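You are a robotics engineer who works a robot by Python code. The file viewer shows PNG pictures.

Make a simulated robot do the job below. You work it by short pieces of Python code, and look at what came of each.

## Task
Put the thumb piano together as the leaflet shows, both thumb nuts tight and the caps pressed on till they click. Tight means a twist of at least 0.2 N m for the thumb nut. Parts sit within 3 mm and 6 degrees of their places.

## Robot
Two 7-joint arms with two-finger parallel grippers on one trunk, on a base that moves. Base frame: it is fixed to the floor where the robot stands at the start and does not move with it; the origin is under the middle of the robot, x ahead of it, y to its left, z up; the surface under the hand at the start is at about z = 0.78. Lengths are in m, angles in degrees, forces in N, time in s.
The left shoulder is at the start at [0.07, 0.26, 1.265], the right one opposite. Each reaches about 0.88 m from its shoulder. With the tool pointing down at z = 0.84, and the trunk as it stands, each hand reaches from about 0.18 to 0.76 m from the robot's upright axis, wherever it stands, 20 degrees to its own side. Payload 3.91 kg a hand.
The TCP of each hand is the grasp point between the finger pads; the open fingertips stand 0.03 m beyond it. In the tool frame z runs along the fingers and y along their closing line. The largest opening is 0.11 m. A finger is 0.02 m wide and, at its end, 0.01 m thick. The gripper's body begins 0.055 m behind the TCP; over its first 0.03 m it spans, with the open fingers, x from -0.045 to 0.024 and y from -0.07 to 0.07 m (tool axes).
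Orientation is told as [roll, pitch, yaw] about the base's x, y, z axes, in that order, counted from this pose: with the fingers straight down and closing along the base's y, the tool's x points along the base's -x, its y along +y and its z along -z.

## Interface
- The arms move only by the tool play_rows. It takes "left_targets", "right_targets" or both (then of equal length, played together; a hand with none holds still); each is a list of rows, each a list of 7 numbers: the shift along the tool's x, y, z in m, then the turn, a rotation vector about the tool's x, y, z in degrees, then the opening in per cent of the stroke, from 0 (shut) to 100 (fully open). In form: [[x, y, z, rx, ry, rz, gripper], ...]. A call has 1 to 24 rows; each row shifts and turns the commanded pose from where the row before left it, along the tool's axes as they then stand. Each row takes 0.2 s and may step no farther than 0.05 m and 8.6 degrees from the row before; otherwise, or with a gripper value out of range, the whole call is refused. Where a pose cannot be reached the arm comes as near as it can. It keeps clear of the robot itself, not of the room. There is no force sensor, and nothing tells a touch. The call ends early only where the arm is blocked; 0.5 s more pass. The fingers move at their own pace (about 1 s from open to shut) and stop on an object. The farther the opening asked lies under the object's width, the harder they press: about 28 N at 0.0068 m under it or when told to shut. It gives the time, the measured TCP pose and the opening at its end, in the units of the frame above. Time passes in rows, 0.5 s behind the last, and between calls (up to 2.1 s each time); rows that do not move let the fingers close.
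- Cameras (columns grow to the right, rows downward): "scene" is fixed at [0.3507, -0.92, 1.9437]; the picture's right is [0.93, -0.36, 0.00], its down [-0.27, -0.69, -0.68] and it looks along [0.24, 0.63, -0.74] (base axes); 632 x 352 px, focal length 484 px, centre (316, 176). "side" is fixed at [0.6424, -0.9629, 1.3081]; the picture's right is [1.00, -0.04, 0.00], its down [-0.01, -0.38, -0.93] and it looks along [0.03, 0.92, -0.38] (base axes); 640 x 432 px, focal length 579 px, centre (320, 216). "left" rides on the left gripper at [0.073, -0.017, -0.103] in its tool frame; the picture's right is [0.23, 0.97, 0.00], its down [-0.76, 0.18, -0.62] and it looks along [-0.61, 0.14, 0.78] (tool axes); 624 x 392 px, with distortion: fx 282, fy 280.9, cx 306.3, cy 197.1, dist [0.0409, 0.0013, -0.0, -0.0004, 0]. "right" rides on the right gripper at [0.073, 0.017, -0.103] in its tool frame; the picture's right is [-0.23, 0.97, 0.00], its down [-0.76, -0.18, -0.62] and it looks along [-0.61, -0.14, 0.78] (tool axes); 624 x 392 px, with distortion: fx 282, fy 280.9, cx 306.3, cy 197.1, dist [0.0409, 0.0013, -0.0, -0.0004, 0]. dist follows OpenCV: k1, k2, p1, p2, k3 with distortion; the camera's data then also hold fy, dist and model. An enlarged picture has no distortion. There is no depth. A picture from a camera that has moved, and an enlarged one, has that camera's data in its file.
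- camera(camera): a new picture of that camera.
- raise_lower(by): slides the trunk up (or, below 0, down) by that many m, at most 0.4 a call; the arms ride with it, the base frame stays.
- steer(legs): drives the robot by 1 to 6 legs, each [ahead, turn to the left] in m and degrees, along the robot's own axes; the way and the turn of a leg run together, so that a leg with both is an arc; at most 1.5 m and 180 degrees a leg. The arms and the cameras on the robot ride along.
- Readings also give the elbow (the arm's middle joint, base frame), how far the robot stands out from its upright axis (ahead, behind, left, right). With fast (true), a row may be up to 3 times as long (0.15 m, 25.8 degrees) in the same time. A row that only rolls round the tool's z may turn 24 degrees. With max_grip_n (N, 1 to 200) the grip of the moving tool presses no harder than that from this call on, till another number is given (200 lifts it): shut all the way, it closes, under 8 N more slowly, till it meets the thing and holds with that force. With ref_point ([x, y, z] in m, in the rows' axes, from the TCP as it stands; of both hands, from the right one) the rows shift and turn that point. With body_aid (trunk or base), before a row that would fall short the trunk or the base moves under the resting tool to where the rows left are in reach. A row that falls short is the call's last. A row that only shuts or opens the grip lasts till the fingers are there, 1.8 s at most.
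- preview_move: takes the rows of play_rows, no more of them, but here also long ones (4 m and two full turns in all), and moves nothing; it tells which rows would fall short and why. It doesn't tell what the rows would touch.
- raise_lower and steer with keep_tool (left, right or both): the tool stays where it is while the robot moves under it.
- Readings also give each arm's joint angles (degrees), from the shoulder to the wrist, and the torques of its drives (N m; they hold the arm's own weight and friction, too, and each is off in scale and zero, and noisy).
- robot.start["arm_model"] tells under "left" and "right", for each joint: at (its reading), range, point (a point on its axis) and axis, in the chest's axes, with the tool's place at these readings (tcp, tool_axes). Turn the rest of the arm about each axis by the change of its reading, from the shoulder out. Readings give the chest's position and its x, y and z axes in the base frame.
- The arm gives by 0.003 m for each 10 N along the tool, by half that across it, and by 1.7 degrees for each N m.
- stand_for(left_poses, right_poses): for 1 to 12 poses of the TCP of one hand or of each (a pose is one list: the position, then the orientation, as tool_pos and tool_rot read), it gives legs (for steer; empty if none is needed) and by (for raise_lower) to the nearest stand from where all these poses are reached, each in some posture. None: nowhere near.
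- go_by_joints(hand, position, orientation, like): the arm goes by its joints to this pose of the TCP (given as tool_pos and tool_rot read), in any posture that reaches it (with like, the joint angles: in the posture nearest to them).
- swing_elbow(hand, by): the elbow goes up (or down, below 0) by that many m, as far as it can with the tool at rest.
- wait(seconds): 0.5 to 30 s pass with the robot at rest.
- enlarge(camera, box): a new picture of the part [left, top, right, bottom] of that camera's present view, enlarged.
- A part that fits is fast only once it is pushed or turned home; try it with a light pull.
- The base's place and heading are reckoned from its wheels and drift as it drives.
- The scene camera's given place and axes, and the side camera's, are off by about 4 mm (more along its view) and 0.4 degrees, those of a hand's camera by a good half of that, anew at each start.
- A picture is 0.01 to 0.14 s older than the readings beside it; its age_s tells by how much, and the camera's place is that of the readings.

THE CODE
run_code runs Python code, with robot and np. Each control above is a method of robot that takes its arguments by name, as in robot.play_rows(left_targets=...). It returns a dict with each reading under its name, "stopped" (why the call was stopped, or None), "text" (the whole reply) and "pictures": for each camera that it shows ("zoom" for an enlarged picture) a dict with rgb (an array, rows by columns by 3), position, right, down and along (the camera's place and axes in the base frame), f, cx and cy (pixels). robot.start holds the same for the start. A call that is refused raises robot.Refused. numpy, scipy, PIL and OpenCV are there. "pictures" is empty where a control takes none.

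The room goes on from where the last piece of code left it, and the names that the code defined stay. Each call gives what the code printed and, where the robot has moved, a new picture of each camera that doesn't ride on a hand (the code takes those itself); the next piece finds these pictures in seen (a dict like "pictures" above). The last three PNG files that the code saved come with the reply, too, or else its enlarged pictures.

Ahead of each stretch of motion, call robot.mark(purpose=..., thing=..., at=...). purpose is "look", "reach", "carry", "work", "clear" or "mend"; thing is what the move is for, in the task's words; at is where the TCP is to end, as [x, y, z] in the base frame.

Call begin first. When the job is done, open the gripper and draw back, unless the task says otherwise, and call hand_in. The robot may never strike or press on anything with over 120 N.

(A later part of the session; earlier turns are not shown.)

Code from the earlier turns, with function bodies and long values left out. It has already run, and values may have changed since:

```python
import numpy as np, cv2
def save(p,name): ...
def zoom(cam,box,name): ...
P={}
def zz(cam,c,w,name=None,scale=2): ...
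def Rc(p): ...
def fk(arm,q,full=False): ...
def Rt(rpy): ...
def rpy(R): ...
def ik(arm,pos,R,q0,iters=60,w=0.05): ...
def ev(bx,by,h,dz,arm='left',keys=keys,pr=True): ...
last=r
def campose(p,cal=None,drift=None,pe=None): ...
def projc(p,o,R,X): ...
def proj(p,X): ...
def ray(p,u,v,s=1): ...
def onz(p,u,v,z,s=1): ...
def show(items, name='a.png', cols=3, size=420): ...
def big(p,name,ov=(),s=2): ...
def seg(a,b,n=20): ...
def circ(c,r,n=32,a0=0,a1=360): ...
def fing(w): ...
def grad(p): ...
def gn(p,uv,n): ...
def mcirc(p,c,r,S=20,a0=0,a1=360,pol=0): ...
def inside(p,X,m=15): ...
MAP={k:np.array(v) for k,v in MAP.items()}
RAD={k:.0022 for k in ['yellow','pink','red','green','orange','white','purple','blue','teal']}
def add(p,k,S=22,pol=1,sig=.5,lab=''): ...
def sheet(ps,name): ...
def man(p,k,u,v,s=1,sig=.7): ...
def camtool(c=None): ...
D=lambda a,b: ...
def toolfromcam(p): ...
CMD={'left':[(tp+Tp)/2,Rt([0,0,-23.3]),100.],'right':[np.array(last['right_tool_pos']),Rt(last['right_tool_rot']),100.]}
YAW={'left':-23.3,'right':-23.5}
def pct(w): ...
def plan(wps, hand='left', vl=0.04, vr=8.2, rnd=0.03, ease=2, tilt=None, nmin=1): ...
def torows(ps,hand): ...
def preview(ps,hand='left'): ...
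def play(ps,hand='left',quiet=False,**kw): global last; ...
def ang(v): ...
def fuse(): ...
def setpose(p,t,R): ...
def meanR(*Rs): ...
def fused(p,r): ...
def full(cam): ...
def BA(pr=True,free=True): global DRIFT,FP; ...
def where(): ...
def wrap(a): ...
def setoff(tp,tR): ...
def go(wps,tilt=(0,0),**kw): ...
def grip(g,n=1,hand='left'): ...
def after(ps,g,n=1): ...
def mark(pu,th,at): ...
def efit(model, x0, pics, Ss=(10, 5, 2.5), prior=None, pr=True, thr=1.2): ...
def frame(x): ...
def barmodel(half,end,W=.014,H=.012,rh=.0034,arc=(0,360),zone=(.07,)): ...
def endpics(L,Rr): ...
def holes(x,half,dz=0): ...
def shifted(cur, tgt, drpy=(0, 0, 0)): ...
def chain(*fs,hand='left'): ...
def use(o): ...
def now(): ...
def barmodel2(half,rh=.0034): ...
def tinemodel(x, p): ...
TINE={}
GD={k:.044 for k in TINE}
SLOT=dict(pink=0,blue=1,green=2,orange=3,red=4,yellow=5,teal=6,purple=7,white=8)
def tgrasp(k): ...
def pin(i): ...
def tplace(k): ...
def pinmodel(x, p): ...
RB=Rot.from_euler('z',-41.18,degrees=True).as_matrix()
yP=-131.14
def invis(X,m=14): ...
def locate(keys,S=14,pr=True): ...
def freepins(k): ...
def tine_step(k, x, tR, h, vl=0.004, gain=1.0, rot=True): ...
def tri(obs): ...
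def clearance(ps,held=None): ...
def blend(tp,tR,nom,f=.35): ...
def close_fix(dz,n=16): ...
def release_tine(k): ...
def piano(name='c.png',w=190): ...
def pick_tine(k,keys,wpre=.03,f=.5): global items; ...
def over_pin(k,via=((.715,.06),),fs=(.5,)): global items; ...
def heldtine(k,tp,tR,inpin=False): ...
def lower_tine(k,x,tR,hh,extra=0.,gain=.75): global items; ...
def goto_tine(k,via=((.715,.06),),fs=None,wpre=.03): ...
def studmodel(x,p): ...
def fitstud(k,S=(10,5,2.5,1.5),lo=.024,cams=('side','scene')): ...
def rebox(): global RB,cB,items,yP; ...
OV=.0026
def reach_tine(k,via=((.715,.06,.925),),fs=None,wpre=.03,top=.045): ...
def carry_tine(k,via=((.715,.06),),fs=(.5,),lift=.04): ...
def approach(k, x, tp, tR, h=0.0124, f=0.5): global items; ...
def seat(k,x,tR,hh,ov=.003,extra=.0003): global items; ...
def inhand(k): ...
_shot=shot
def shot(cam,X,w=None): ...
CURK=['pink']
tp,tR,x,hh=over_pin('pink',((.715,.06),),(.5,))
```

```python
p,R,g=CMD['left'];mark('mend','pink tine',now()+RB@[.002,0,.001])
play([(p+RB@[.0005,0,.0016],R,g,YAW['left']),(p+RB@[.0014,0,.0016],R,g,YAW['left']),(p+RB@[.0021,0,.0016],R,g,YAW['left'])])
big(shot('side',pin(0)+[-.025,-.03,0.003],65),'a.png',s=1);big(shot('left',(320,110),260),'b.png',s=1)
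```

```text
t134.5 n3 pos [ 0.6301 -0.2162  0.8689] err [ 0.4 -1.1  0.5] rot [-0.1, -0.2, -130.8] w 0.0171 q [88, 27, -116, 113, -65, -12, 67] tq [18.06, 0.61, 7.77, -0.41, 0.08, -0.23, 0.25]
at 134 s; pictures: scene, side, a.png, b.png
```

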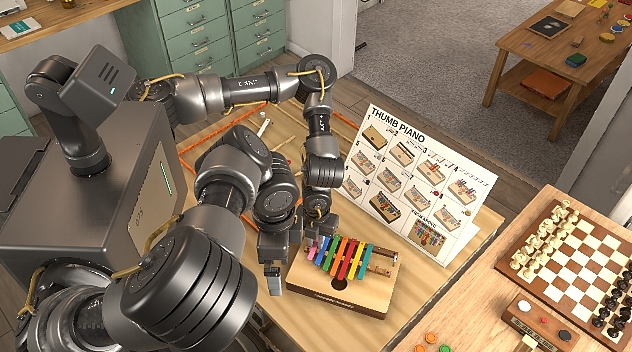

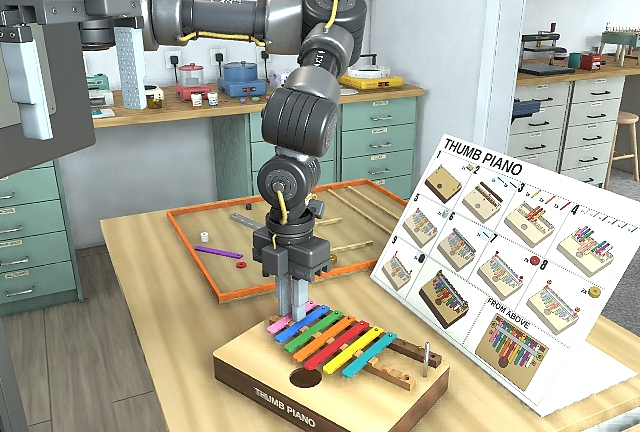

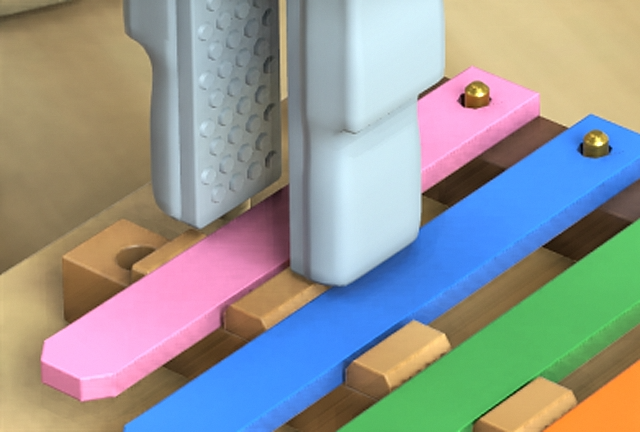

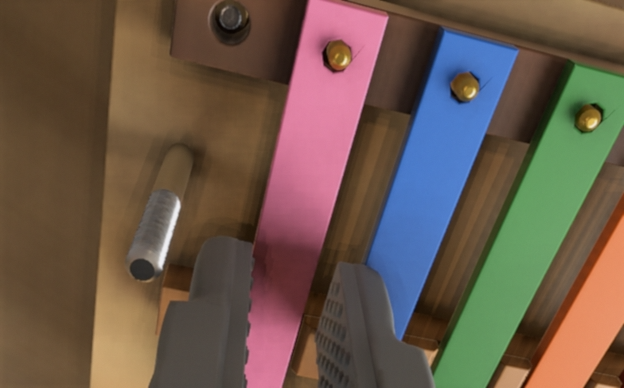

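```python
GD['white']=.045;CURK[0]='purple'
def goto_tine(k,via=((.715,.06),),fs=None,wpre=.03,top=.045):
    ps,G=reach_tine(k,via,fs,wpre,top);r=robot.preview_move(left_targets=torows(ps,'left')[:24])
    if 'every row is in reach' not in r['text'] or clearance(ps)<.02: print(r['text']);raise RuntimeError('path')
    mark('reach',k+' tine',G);play(ps);piano()
goto_tine('purple',((.645,-.05,.915),(.565,.09,.875)),(.4,.8),top=.035)
big(full('left'),'b.png',[MAP[k] for k in ['purple','wa1','sp1']],s=1)
items=[];tp,tR=locate(['purple','wa1','sp1'],25);show(items,'a.png',8,120)
```

```text
leaflet clearance 0.148 at row 5 of 15
t137.8 n15 pos [0.4816 0.1134 0.8297] err [ 1.4 -0.5  0. ] rot [-0.1, 0.0, 154.7] w 0.0305 q [74, 86, -132, 138, -43, -40, -58] tq [2.86, 6.14, 3.84, 3.37, 0.06, -0.11, 0.22]
loc ['purple', 'wa1'] [ 0.49 -0.46  0.08] [-0.02 -0.01 -0.04] maxres 0.8
tool [0.4815 0.1128 0.83  ] [ -0.01   0.03 154.68] minus cmd [ 1.34 -1.09  0.33]
at 138 s; pictures: scene, side, c.png, b.png, a.png
```

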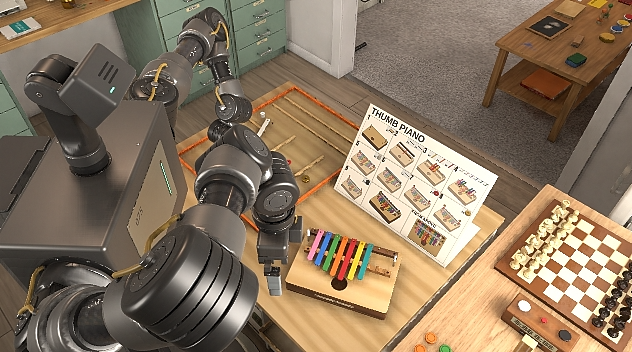

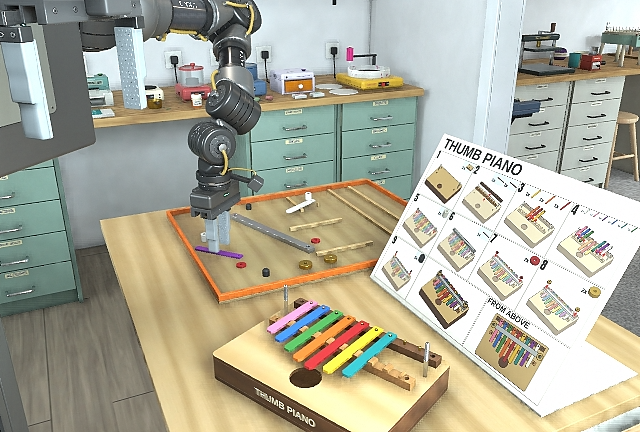

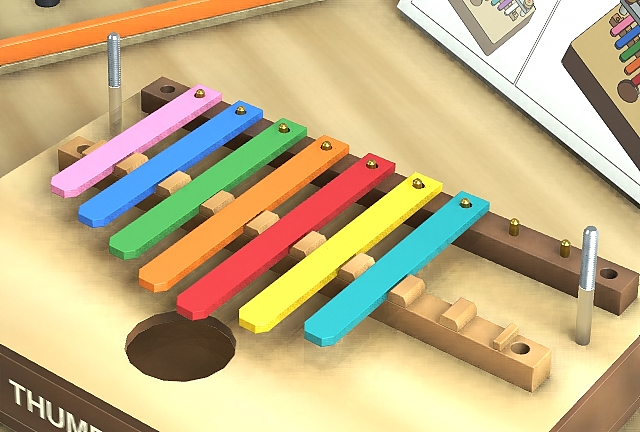

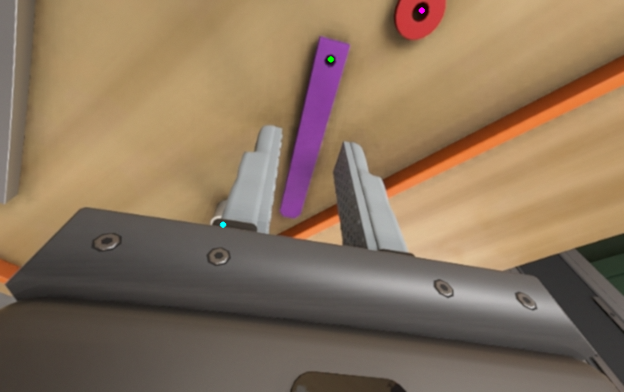

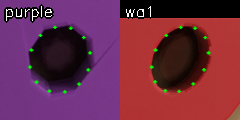

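```python
rebox()
pick_tine('purple',['purple','wa1'],f=.6);inhand('purple')
OFFB=dict(p=np.array([.0015,-.0005,.0013]),r=np.array([0,0,0.]))
tp,tR,x,hh=over_pin('purple',((.565,.085,.88),(.67,-.06,.925)),(.2,.55))
```

```text
studL [ 0.6211 -0.1832  0.8743] moved [-0.    0.02 -0.01]
studR [ 0.805  -0.3429  0.8744] moved [ 0.02  0.01 -0.  ]
efit n 455 med 0.24 in1px 0.93
rail [ 0.733  -0.2404  0.8336] -40.87193603731257 moved [-0.27  0.13  0.01]
[array([-0.1221, -0.03  ,  0.0407]), array([ 0.1215, -0.0305,  0.0408])]
loc ['purple', 'wa1'] [ 0.5  -0.46  0.11] [-0.02 -0.01 -0.04] maxres 0.8
tool [0.4815 0.1128 0.8301] [ -0.01   0.03 154.68] minus cmd [ 1.35 -1.08  0.35]
t139.0 n4 pos [0.4801 0.1145 0.8168] err [ 0.7  0.2 -0.4] rot [0.0, 0.0, 154.3] w 0.0305 q [63, 85, -124, 135, -40, -40, -61] tq [3.48, 9.81, 3.62, 2.86, -0.05, -0.06, 0.21]
loc ['purple'] [ 0.65 -0.24 -0.12] [-0. -0.  0.] maxres 0.1
tool [0.4797 0.1139 0.8173] [  0.06  -0.01 154.27] minus cmd [ 0.26 -0.38  0.07]
grasp miss (tool axes) [0.71 0.13 0.06]
t140.6 n1 pos [0.4801 0.1145 0.817 ] err [ 0.7  0.2 -0.2] rot [0.0, 0.0, 154.3] w 0.013 q [63, 85, -124, 135, -40, -40, -61] tq [2.99, 8.56, 3.81, 3.01, -0.05, -0.04, 0.24]
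hole in hand [44.6972 -0.2178 27.2   ]
leaflet clearance 0.133 at row 6 of 18
t144.6 n18 pos [ 0.7592 -0.3216  0.875 ] err [ 2.5 -0.9  0.8] rot [0.2, -0.1, -131.1] w 0.013 q [88, 11, -115, 70, -66, 6, 43] tq [22.71, 1.44, 7.52, -1.84, 0.05, -0.22, 0.22]
loc ['bp8', 'rbR'] [ 0.07  0.8  -0.29] [ 0.  0. -0.] maxres 0.4
tool [ 0.7589 -0.3207  0.8742] [   0.19   -0.08 -131.08] minus cmd [ 2.17  0.06 -0.03]
hole in tool [44.39 -0.16 27.97] vs pin (u,v,z) [ 0.28  0.52 12.54] yaw err -0.18 pitch -0.09
at 145 s; pictures: scene, side, a.png, b.png
```

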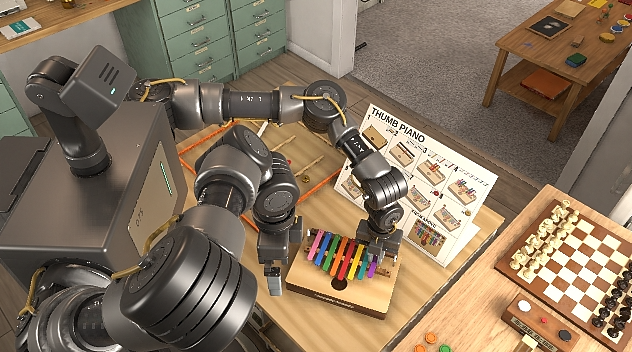

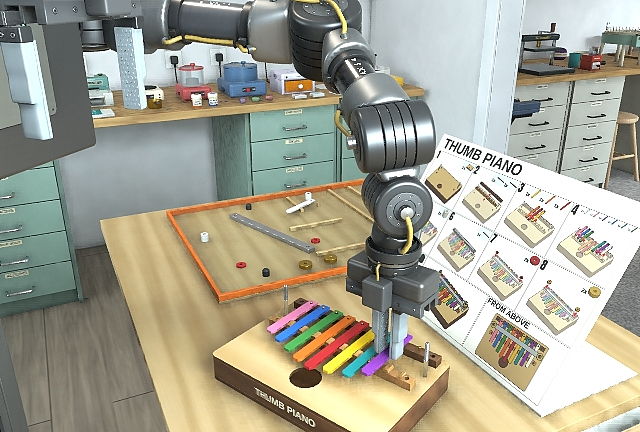

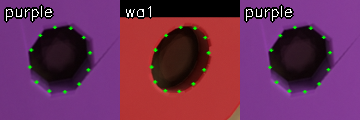

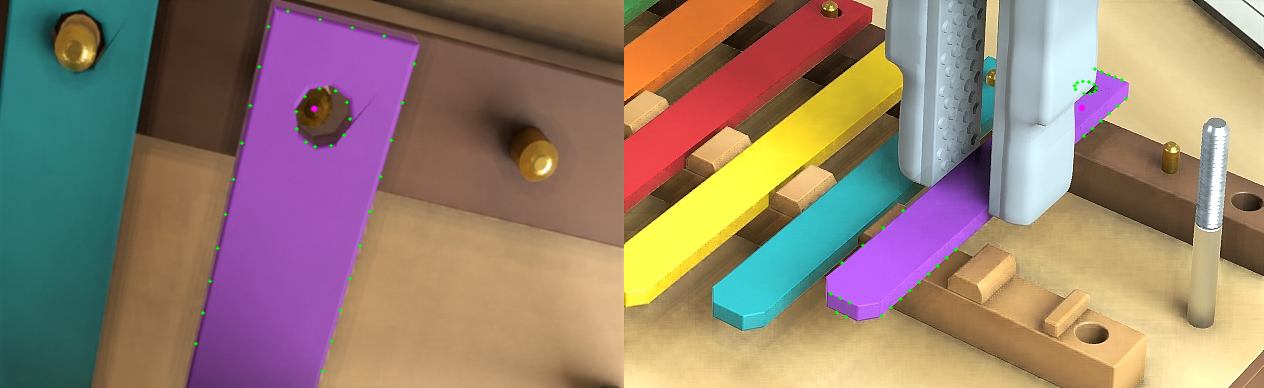

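```python
seat('purple',x,tR,hh,ov=.0028,extra=.0002)
big(shot('side',pin(7)+[-.025,-.03,0.003],80),'a.png',s=1)
```

```text
t145.4 n3 pos [ 0.7601 -0.3212  0.87  ] err [ 3.7 -0.2  1.4] rot [-0.3, -0.2, -130.6] w 0.013 q [87, 11, -115, 69, -66, 7, 42] tq [22.66, 1.51, 7.46, -2.02, 0.04, -0.19, 0.26]
loc ['bp8', 'rbR'] [-1.05 -0.14 -0.3 ] [-0.    0.02 -0.01] maxres 0.6
tool [ 0.7584 -0.3205  0.8702] [  -0.29   -0.21 -130.59] minus cmd [2.02 0.53 1.57]
hole in tool [44.23 -0.09 28.44] vs pin (u,v,z) [-0.72  0.12  7.98] yaw err 0.35 pitch -0.25
gap 1.88
w 0.0166
at 146 s; pictures: scene, side, b.png, a.png
```

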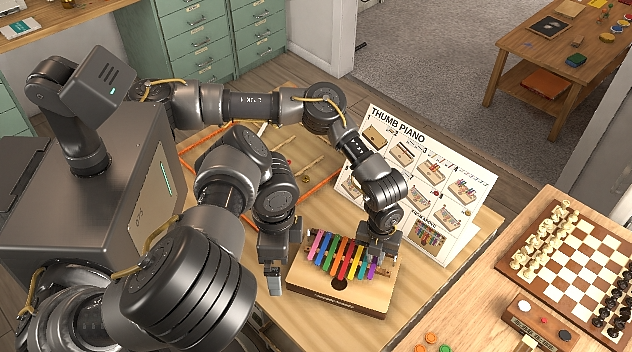

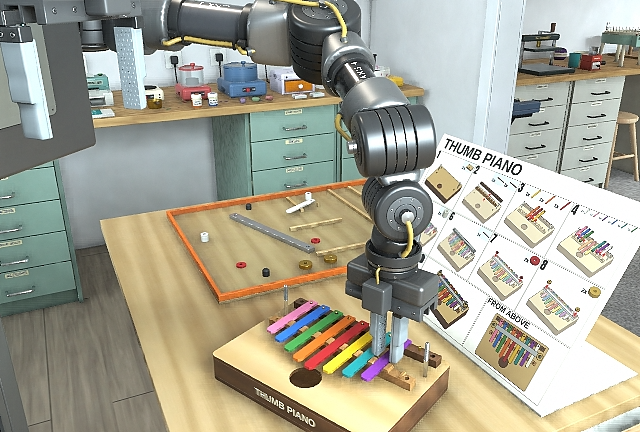

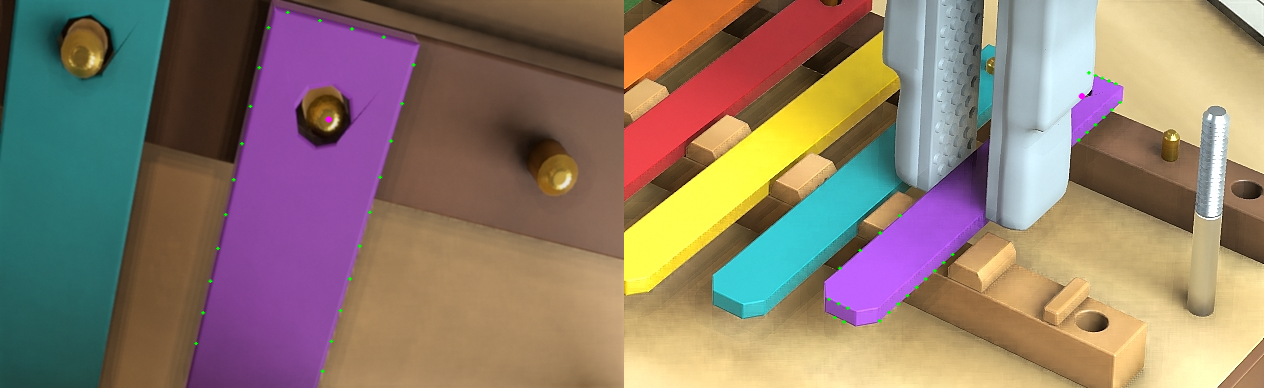

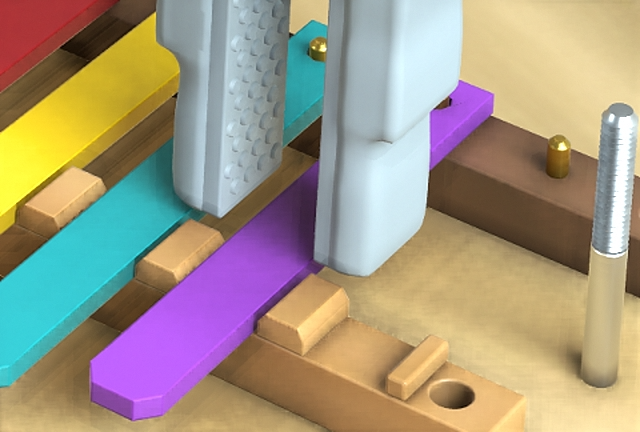

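```python
def seated(k): return [*(pin(SLOT[k])+[0,0,.004]),np.radians(yP),0,TINE[k][5],.014,.008]
for cam,n,w in(('side','a.png',60),('scene','c.png',60)):
    p=shot(cam,pin(7)+[-.02,-.025,0.003],w);big(p,n,[np.vstack(tinemodel(np.array(seated(k)),p))[::2] for k in('purple','teal')])
big(shot('left',(320,110),260),'b.png')
```

```text
at 146 s; pictures: a.png, c.png, b.png
```

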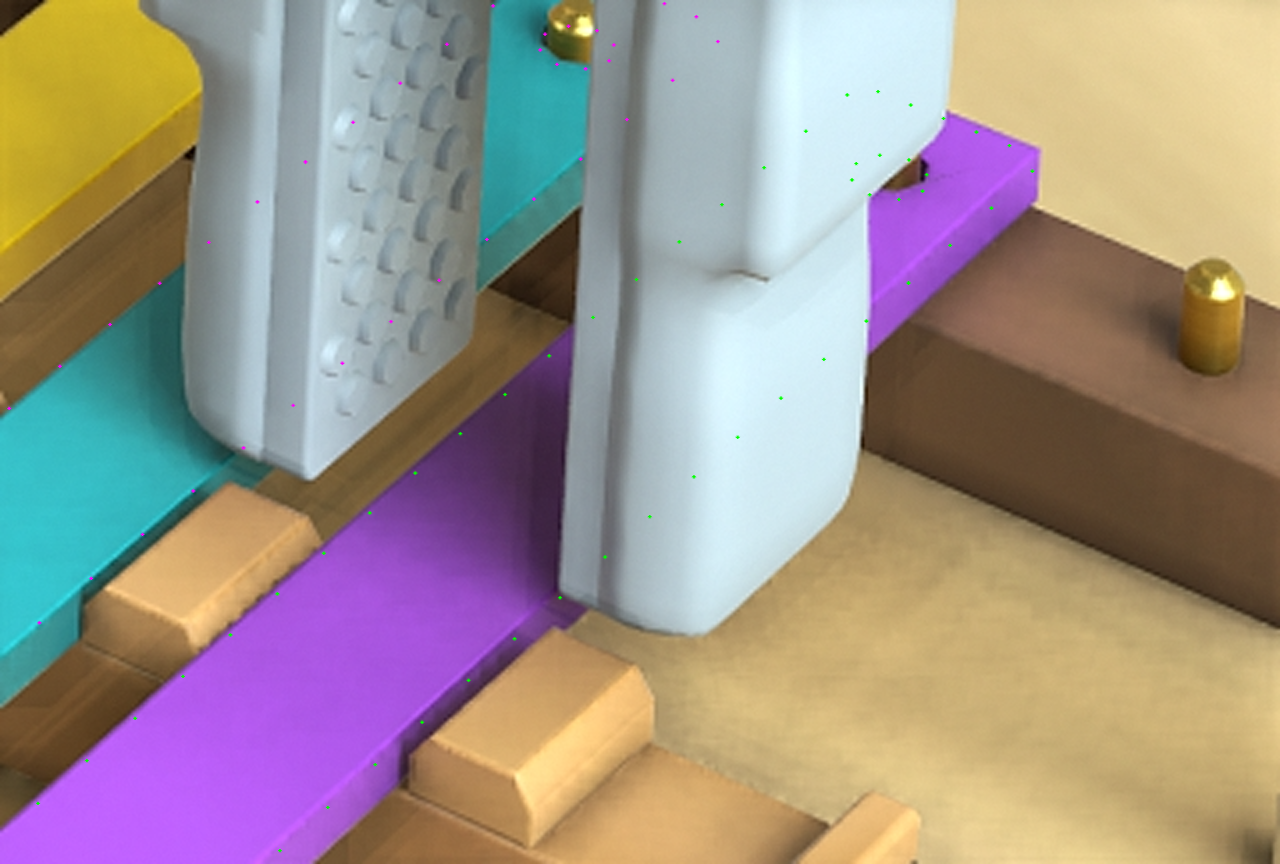

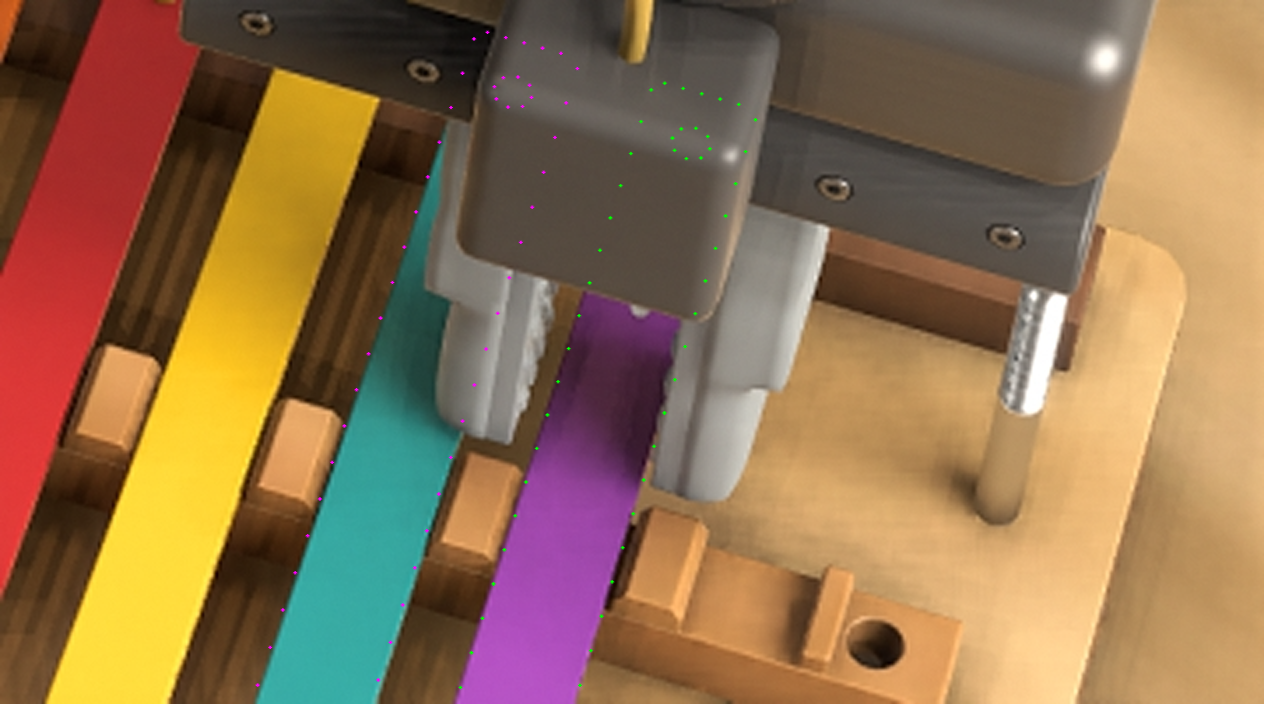

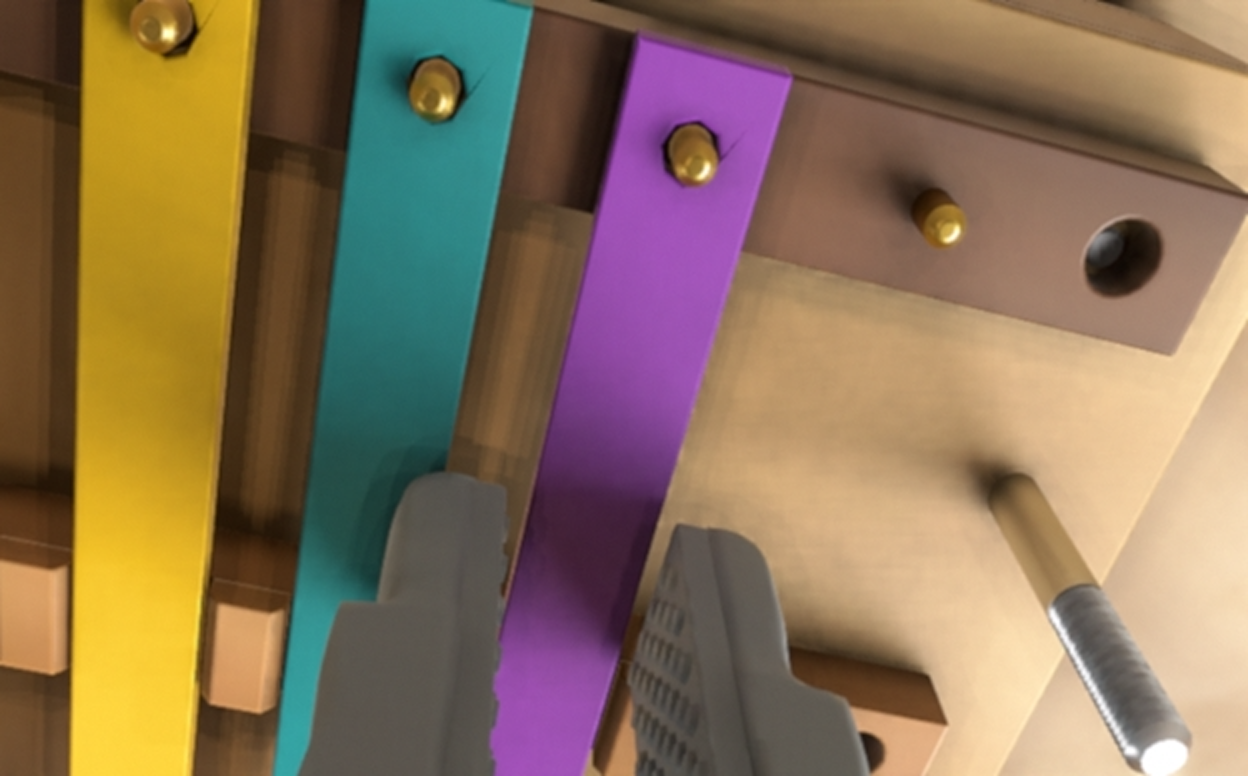

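```python
CURK[0]='white'
goto_tine('white',((.70,.03,.915),),(.6,),top=.055)
items=[];tp,tR=locate(['white','sp2'],25);show(items,'a.png',8,120)
p=shot('left',(315,125),320)
def tm(x,p):
    c,R=frame(x);L_=.0922;W=.014;b=.008
    return [l@R.T+c for l in [seg([-b*.8,W/2,0],[L_-.005,W/2,0],40),seg([-b*.8,-W/2,0],[L_-.005,-W/2,0],40),seg([-b,-W*.4,0],[-b,W*.4,0],10),circ([0,0,0],.0026,16)]]
x=efit(tm,[*MAP['white'],TINE['white'][3],0],[p],(8,4,2),prior=[.001,.001,1e-5,.03,1e-5]);print(x,np.degrees(x[3]),np.degrees(TINE['white'][3]));big(p,'b.png',[np.vstack(tm(x,p))[::2]],s=1)
```

```text
leaflet clearance 0.087 at row 9 of 21
t151.0 n21 pos [0.6479 0.3456 0.8362] err [ 0.2  0.2 -1.4] rot [0.1, -0.1, -129.1] w 0.0299 q [89, 95, -127, 84, -52, 4, -26] tq [3.19, 2.13, 7.14, -1.89, -0.08, -0.23, 0.27]
loc ['white'] [ 0.07 -0.99  0.15] [-0.01 -0.   -0.01] maxres 0.1
tool [0.6489 0.3449 0.8366] [   0.14   -0.15 -129.21] minus cmd [ 1.23 -0.5  -1.02]
efit n 111 med 0.26 in1px 0.89
[ 0.6762  0.3798  0.7977 -2.2552 -0.    ] -129.21287550929995 -129.17245123582512
at 151 s; pictures: scene, side, c.png, a.png, b.png
```

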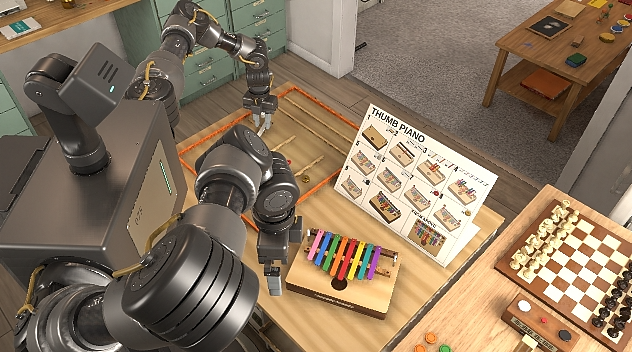

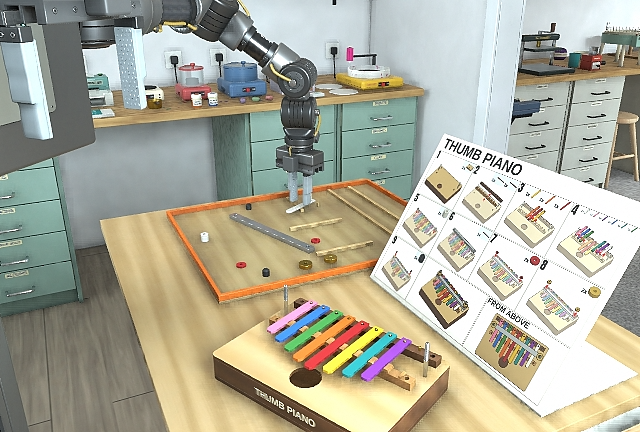

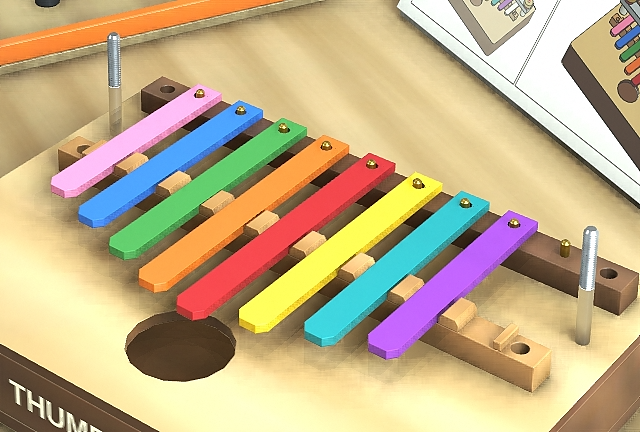

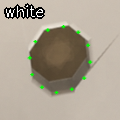

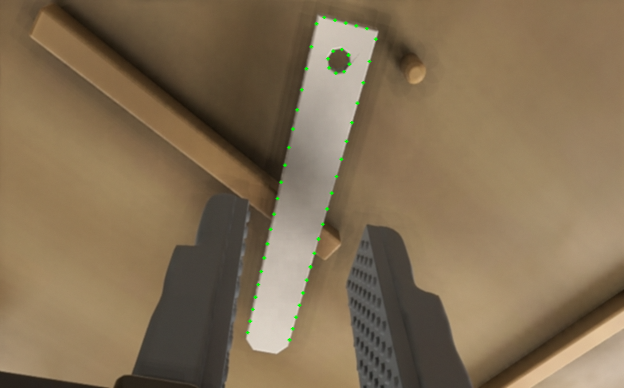

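```python
MAP['whiteH']=MAP['white'].copy();RAD['whiteH']=.0025;MAP['white']=x[:3].copy();TINE['white'][3]=x[3]
rebox()
pick_tine('white',['whiteH'],f=.5)
tp,tR=toolfromcam(full('left'));p=shot('left',(328,82),150)
def tm2(x,p):
    c,R=frame(x);W=.014;b=.008
    return [l@R.T+c for l in [seg([-b*.8,W/2,0],[.025,W/2,0],30),seg([-b*.8,-W/2,0],[.025,-W/2,0],30),seg([-b,-W*.4,0],[-b,W*.4,0],20)]]
x=efit(tm2,[*(tp+tR@[GD['white'],0,.03-OV]),np.radians(rpy(tR)[2]),0],[p],(16,8,4,2),prior=[.002,.002,1e-5,.03,1e-5]);h=tR.T@(x[:3]-tp);print(h*1000);GD['white']=float(h[0])
big(shot('side',now()+[0,0,-.025],50),'c.png',s=1)
OFFB=dict(p=np.array([.0019,-.0001,.0010]),r=np.array([0,0,0.1]))
tp,tR,x,hh=over_pin('white',((.70,.03,.92),),(.5,))
```

```text
studL [ 0.6211 -0.1832  0.8743] moved [ 0.   -0.03 -0.01]
studR [ 0.805  -0.3429  0.8744] moved [-0.02 -0.01 -0.  ]
efit n 450 med 0.25 in1px 0.94
rail [ 0.733  -0.2403  0.8336] -40.86597733440421 moved [-0.05  0.03  0.03]
[array([-0.122 , -0.03  ,  0.0407]), array([ 0.1216, -0.0305,  0.0408])]
loc ['whiteH'] [ 0.06 -0.99  0.15] [-0.01 -0.   -0.01] maxres 0.1
tool [0.6489 0.3449 0.8366] [   0.14   -0.15 -129.21] minus cmd [ 1.22 -0.5  -1.02]
t151.9 n3 pos [0.6464 0.344  0.8262] err [-0.7 -1.4  0.3] rot [0.1, -0.1, -129.1] w 0.0299 q [87, 94, -129, 83, -48, 5, -25] tq [2.89, 2.06, 6.61, -2.69, 0.07, -0.09, 0.22]
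loc ['whiteH'] [ 0.24  0.2  -0.05] [ 0. -0. -0.] maxres 0.1
tool [0.6472 0.3455 0.8259] [   0.11   -0.18 -129.19] minus cmd [0.15 0.13 0.04]
grasp miss (tool axes) [-0.13  0.76  0.81]
t153.6 n2 pos [0.6468 0.3453 0.8241] err [-0.3 -0.1 -1.3] rot [0.1, -0.1, -129.1] w 0.013 q [87, 94, -130, 83, -48, 5, -25] tq [2.41, 2.59, 6.45, -2.52, 0.06, -0.11, 0.15]
efit n 56 med 0.18 in1px 1.0
[45.1289 -0.2899 27.3991]
leaflet clearance 0.089 at row 8 of 21
t158.3 n21 pos [ 0.7738 -0.3376  0.8751] err [-0.3 -0.5  0.6] rot [0.1, -0.4, -130.9] w 0.0129 q [86, 7, -114, 59, -66, 9, 37] tq [23.35, 0.6, 6.47, -2.33, 0.05, -0.15, 0.21]
loc ['rbR'] [ 0.49  0.55 -0.12] [ 0.01 -0.    0.  ] maxres 0.1
tool [ 0.775  -0.337   0.8743] [   0.09   -0.33 -130.94] minus cmd [ 0.91  0.07 -0.18]
hole in tool [45.3   0.02 26.94] vs pin (u,v,z) [-0.69 -0.51 13.53] yaw err -0.07 pitch -0.24
at 158 s; pictures: scene, side, a.png, c.png, b.png
```

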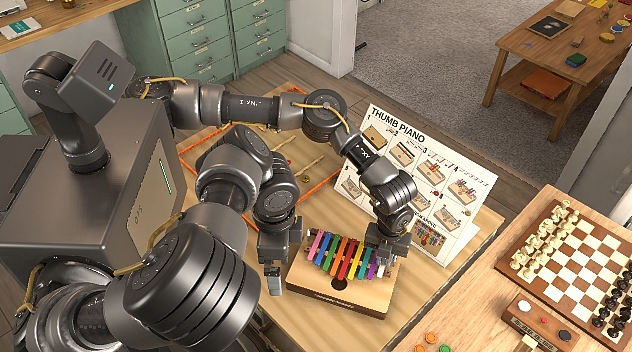

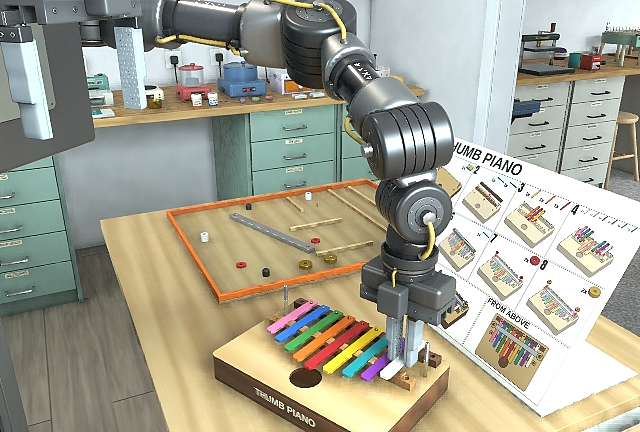

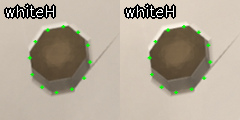

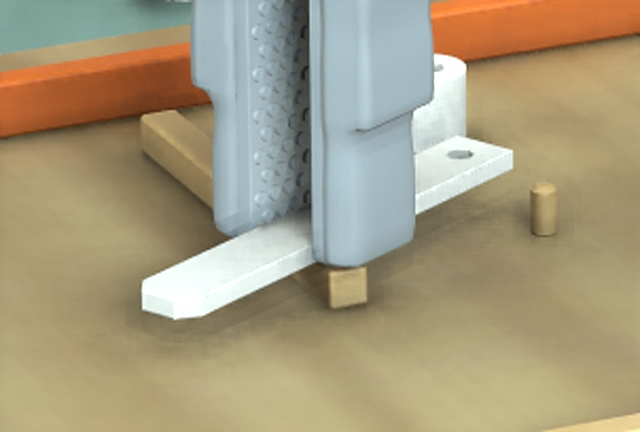

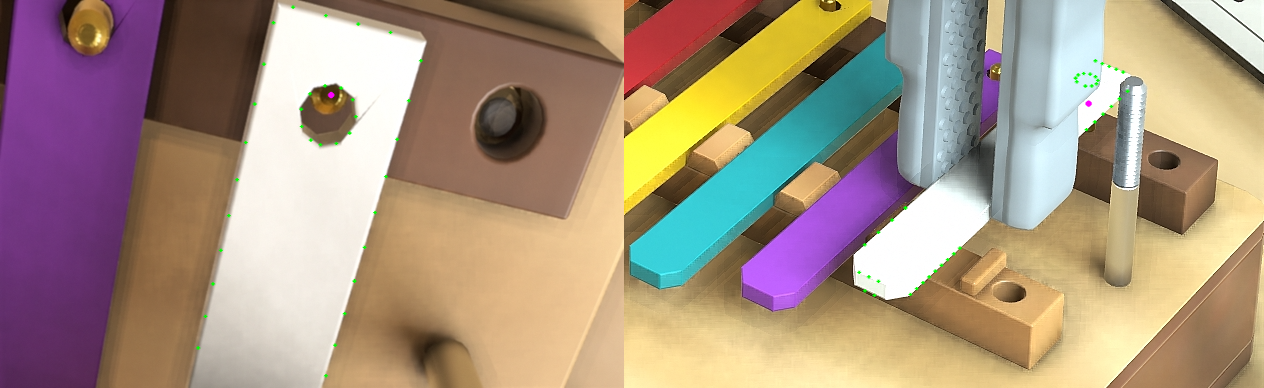

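```python
x[:3]+=RB@[.0004,.0002,0];x[3]+=np.radians(.35)
seat('white',x,tR,hh,ov=.003,extra=.0000)
p=shot('side',pin(8)+[-.02,-.025,0.003],80);big(p,'a.png',[np.vstack(tinemodel(np.array(seated(k)),p))[::2] for k in('white','purple')],s=1)
big(shot('left',(320,110),260),'c.png',s=1)
```

```text
t159.4 n4 pos [ 0.7756 -0.3373  0.8677] err [ 1.4 -0.3 -0.1] rot [-0.1, 0.2, -130.9] w 0.0129 q [85, 7, -115, 58, -66, 9, 37] tq [22.35, 1.54, 6.21, -2.91, -0.31, -0.17, 0.22]
loc ['rbR'] [ 0.04  0.07 -0.02] [ 0. -0.  0.] maxres 0.0
tool [ 0.7752 -0.3372  0.8677] [  -0.12    0.14 -130.95] minus cmd [ 1.   -0.21 -0.13]
hole in tool [45.34 -0.11 25.66] vs pin (u,v,z) [-0.6  -0.25  8.57] yaw err -0.22 pitch 0.83
gap 0.84
w 0.0164
at 160 s; pictures: scene, side, b.png, a.png, c.png
```

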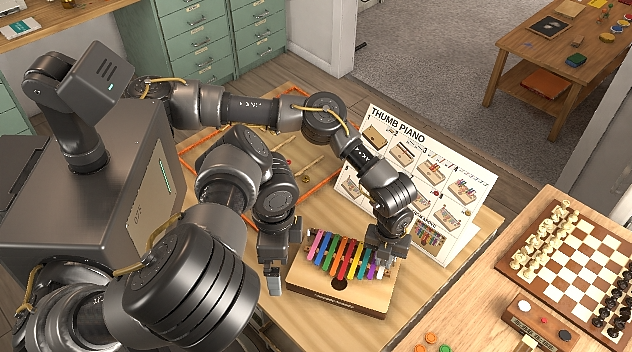

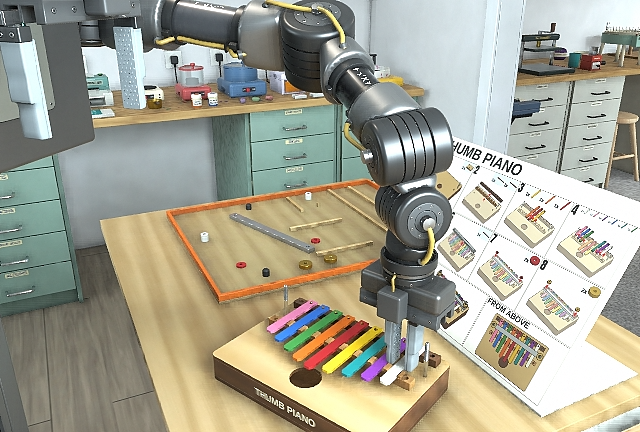

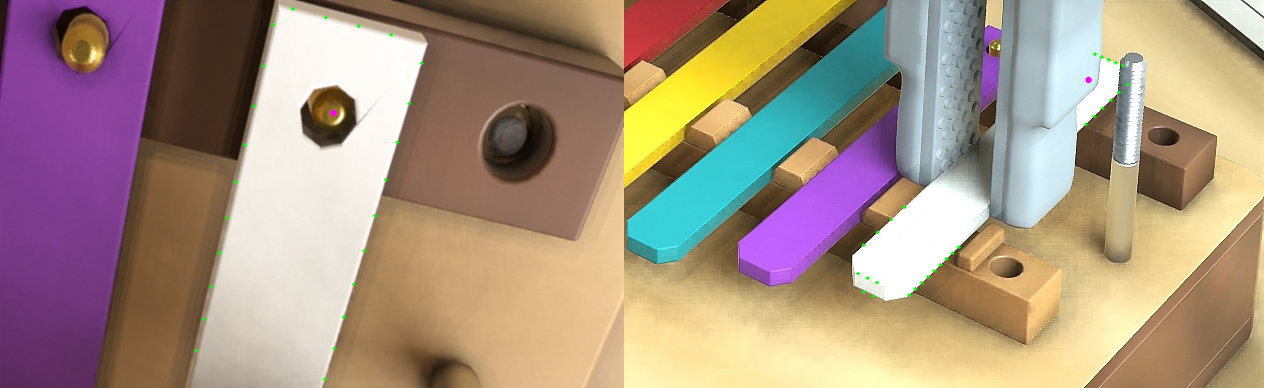

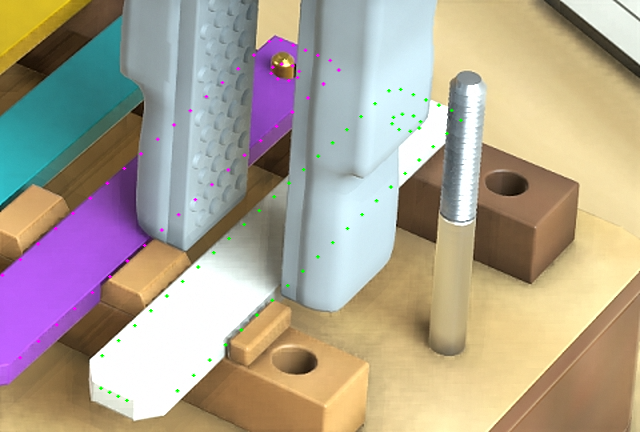

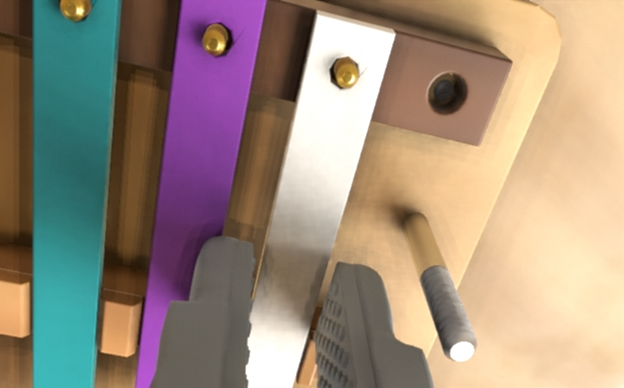

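```python
def cylmodel(x,p):
    # x: top centre, radius, height
    o,_=campose(p);c=np.array(x[:3]);a=ang(o-c);n=np.array([-np.sin(np.radians(a)),np.cos(np.radians(a)),0])*x[3];h=np.array([0,0,x[4]])
    return [circ(c,x[3],20,a+100,a+260),circ(c-h,x[3],20,a-70,a+70),seg(c+n-h*.1,c+n-h*.9,8),seg(c-n-h*.1,c-n-h*.9,8)]
it=[];DIM={}
for k,r,h,sc in [('sp1',.008,.016,'c_tray2'),('sp2',.008,.016,'c_tray1'),('wa1',.009,.004,'c_tray2'),('wa2',.009,.004,'c_tray3'),('nutA',.013,.0105,'c_tray3'),('nutB',.013,.0105,'c_tray3')]:
    ps=[shot('side',MAP[k]),P[sc]];x=efit(cylmodel,[*MAP[k],r,h],ps,(5,3,2),prior=[1e-4,1e-4,1e-4,.002,.002],pr=False);print(k,x*1000);DIM[k]=x[3:]
    it.append((ps[0],MAP[k]-[0,0,h/2],60,[np.vstack(cylmodel(x,ps[0]))[::2]],k))
MAP['cap1'],e=tri([(P['s_tray'],522,583,2),(P['c_tray2'],959,584,2)]);print(MAP['cap1'],e)
MAP['cap2']=onz(P['s_tray'],436,266,MAP['cap1'][2],2);print(MAP['cap2'])
for k in('cap1','cap2'): it.append((shot('side',MAP[k]),MAP[k]-[0,0,.007],45,[MAP[k]],k))
show(it,'a.png',4,300)
```

```text
sp1 [441.8973 177.4219 801.7444   7.8906  15.4776]
sp2 [670.1373 419.1567 801.7996   7.8867  15.3562]
wa1 [529.6163  54.9253 789.7635   9.9036   4.0012]
wa2 [679.2523 161.8459 789.7826   9.9239   3.9541]
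nutA [655.4775  41.3191 796.6434  12.9592  10.9981]
nutB [705.2043  65.3863 796.6206  13.0127  11.0919]
[0.58   0.0144 0.7999] [0.0, 0.0]
[0.5232 0.3541 0.7999]
at 160 s; pictures: a.png
```

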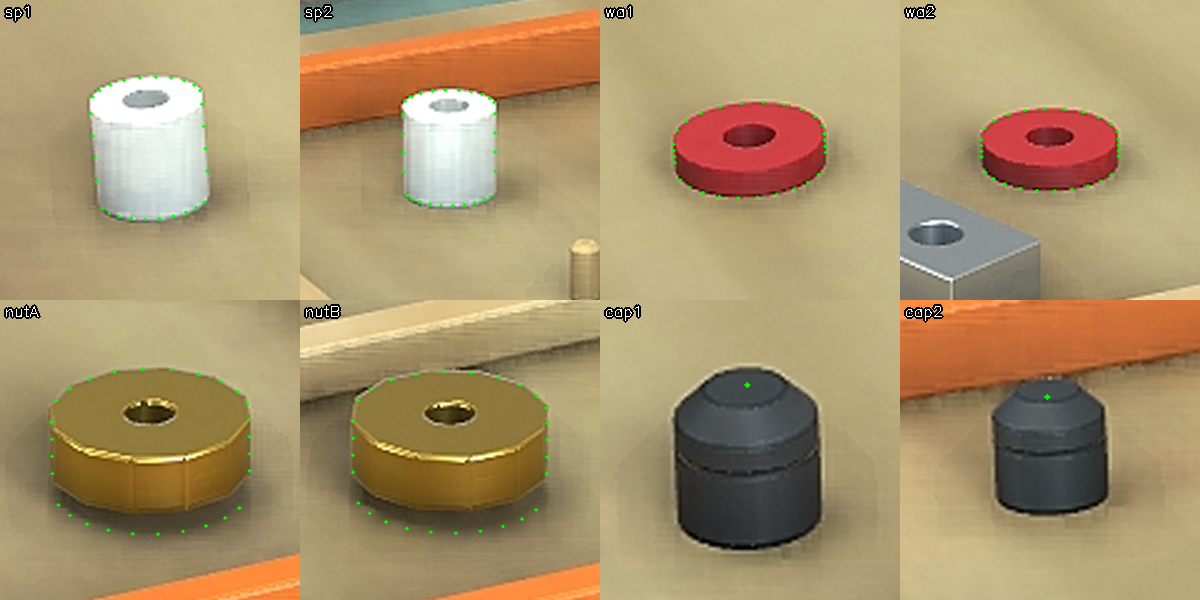

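```python
def okpath(ps,held=None):
    r=robot.preview_move(left_targets=torows(ps,'left')[:24])
    if 'every row is in reach' not in r['text'] or clearance(ps,held)<.02: print(r['text']);raise RuntimeError('path')
def travel(G,yg,via,fs,g,off,z1=.945,top=.05,hov=.012,slow=.008,g1=None,rnd=.035):
    # rise straight, bow through via, come down straight and end slowly hov above G
    use(off);a=now();y0=YAW['left'];G=np.array(G)
    w=[([a[0],a[1],z1],y0,CMD['left'][2] if g1 is None else g1)]+[(v,y0+(yg-y0)*f,g) for v,f in zip(via,fs)]+[(G+[0,0,top],yg,g),(G+[0,0,hov+slow],yg,g)]
    return chain(lambda:go(w,rnd=rnd,vl=.046,vr=8.5,ease=1),lambda:go([(G+[0,0,hov],yg,g)],vl=slow/2.5,ease=0))
YS=-45.
OFFT=dict(p=np.array([.0003,-.0004,-.0002]),r=np.zeros(3))
G=MAP['sp2']+[0,0,-.007+.03]
ps=travel(G,YS,[(.70,.03,.925)],[.55],pct(.032),OFFT,top=.06,hov=.016);okpath(ps)
mark('reach','spacer',G);play(ps);piano()
big(shot('left',(315,150),300),'a.png',[circ(MAP['sp2'],.008)])
big(shot('side',MAP['sp2']+[0,0,.01]),'b.png',s=1)
```

```text
leaflet clearance 0.088 at row 9 of 23
t165.5 n23 pos [0.6696 0.4185 0.8413] err [-0.3 -1.   0.4] rot [-0.1, 0.1, -44.9] w 0.032 q [82, 90, -126, 64, -49, 18, 49] tq [4.11, 5.39, 5.85, -3.69, -0.09, -0.23, 0.22]
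at 166 s; pictures: scene, side, c.png, a.png, b.png
```

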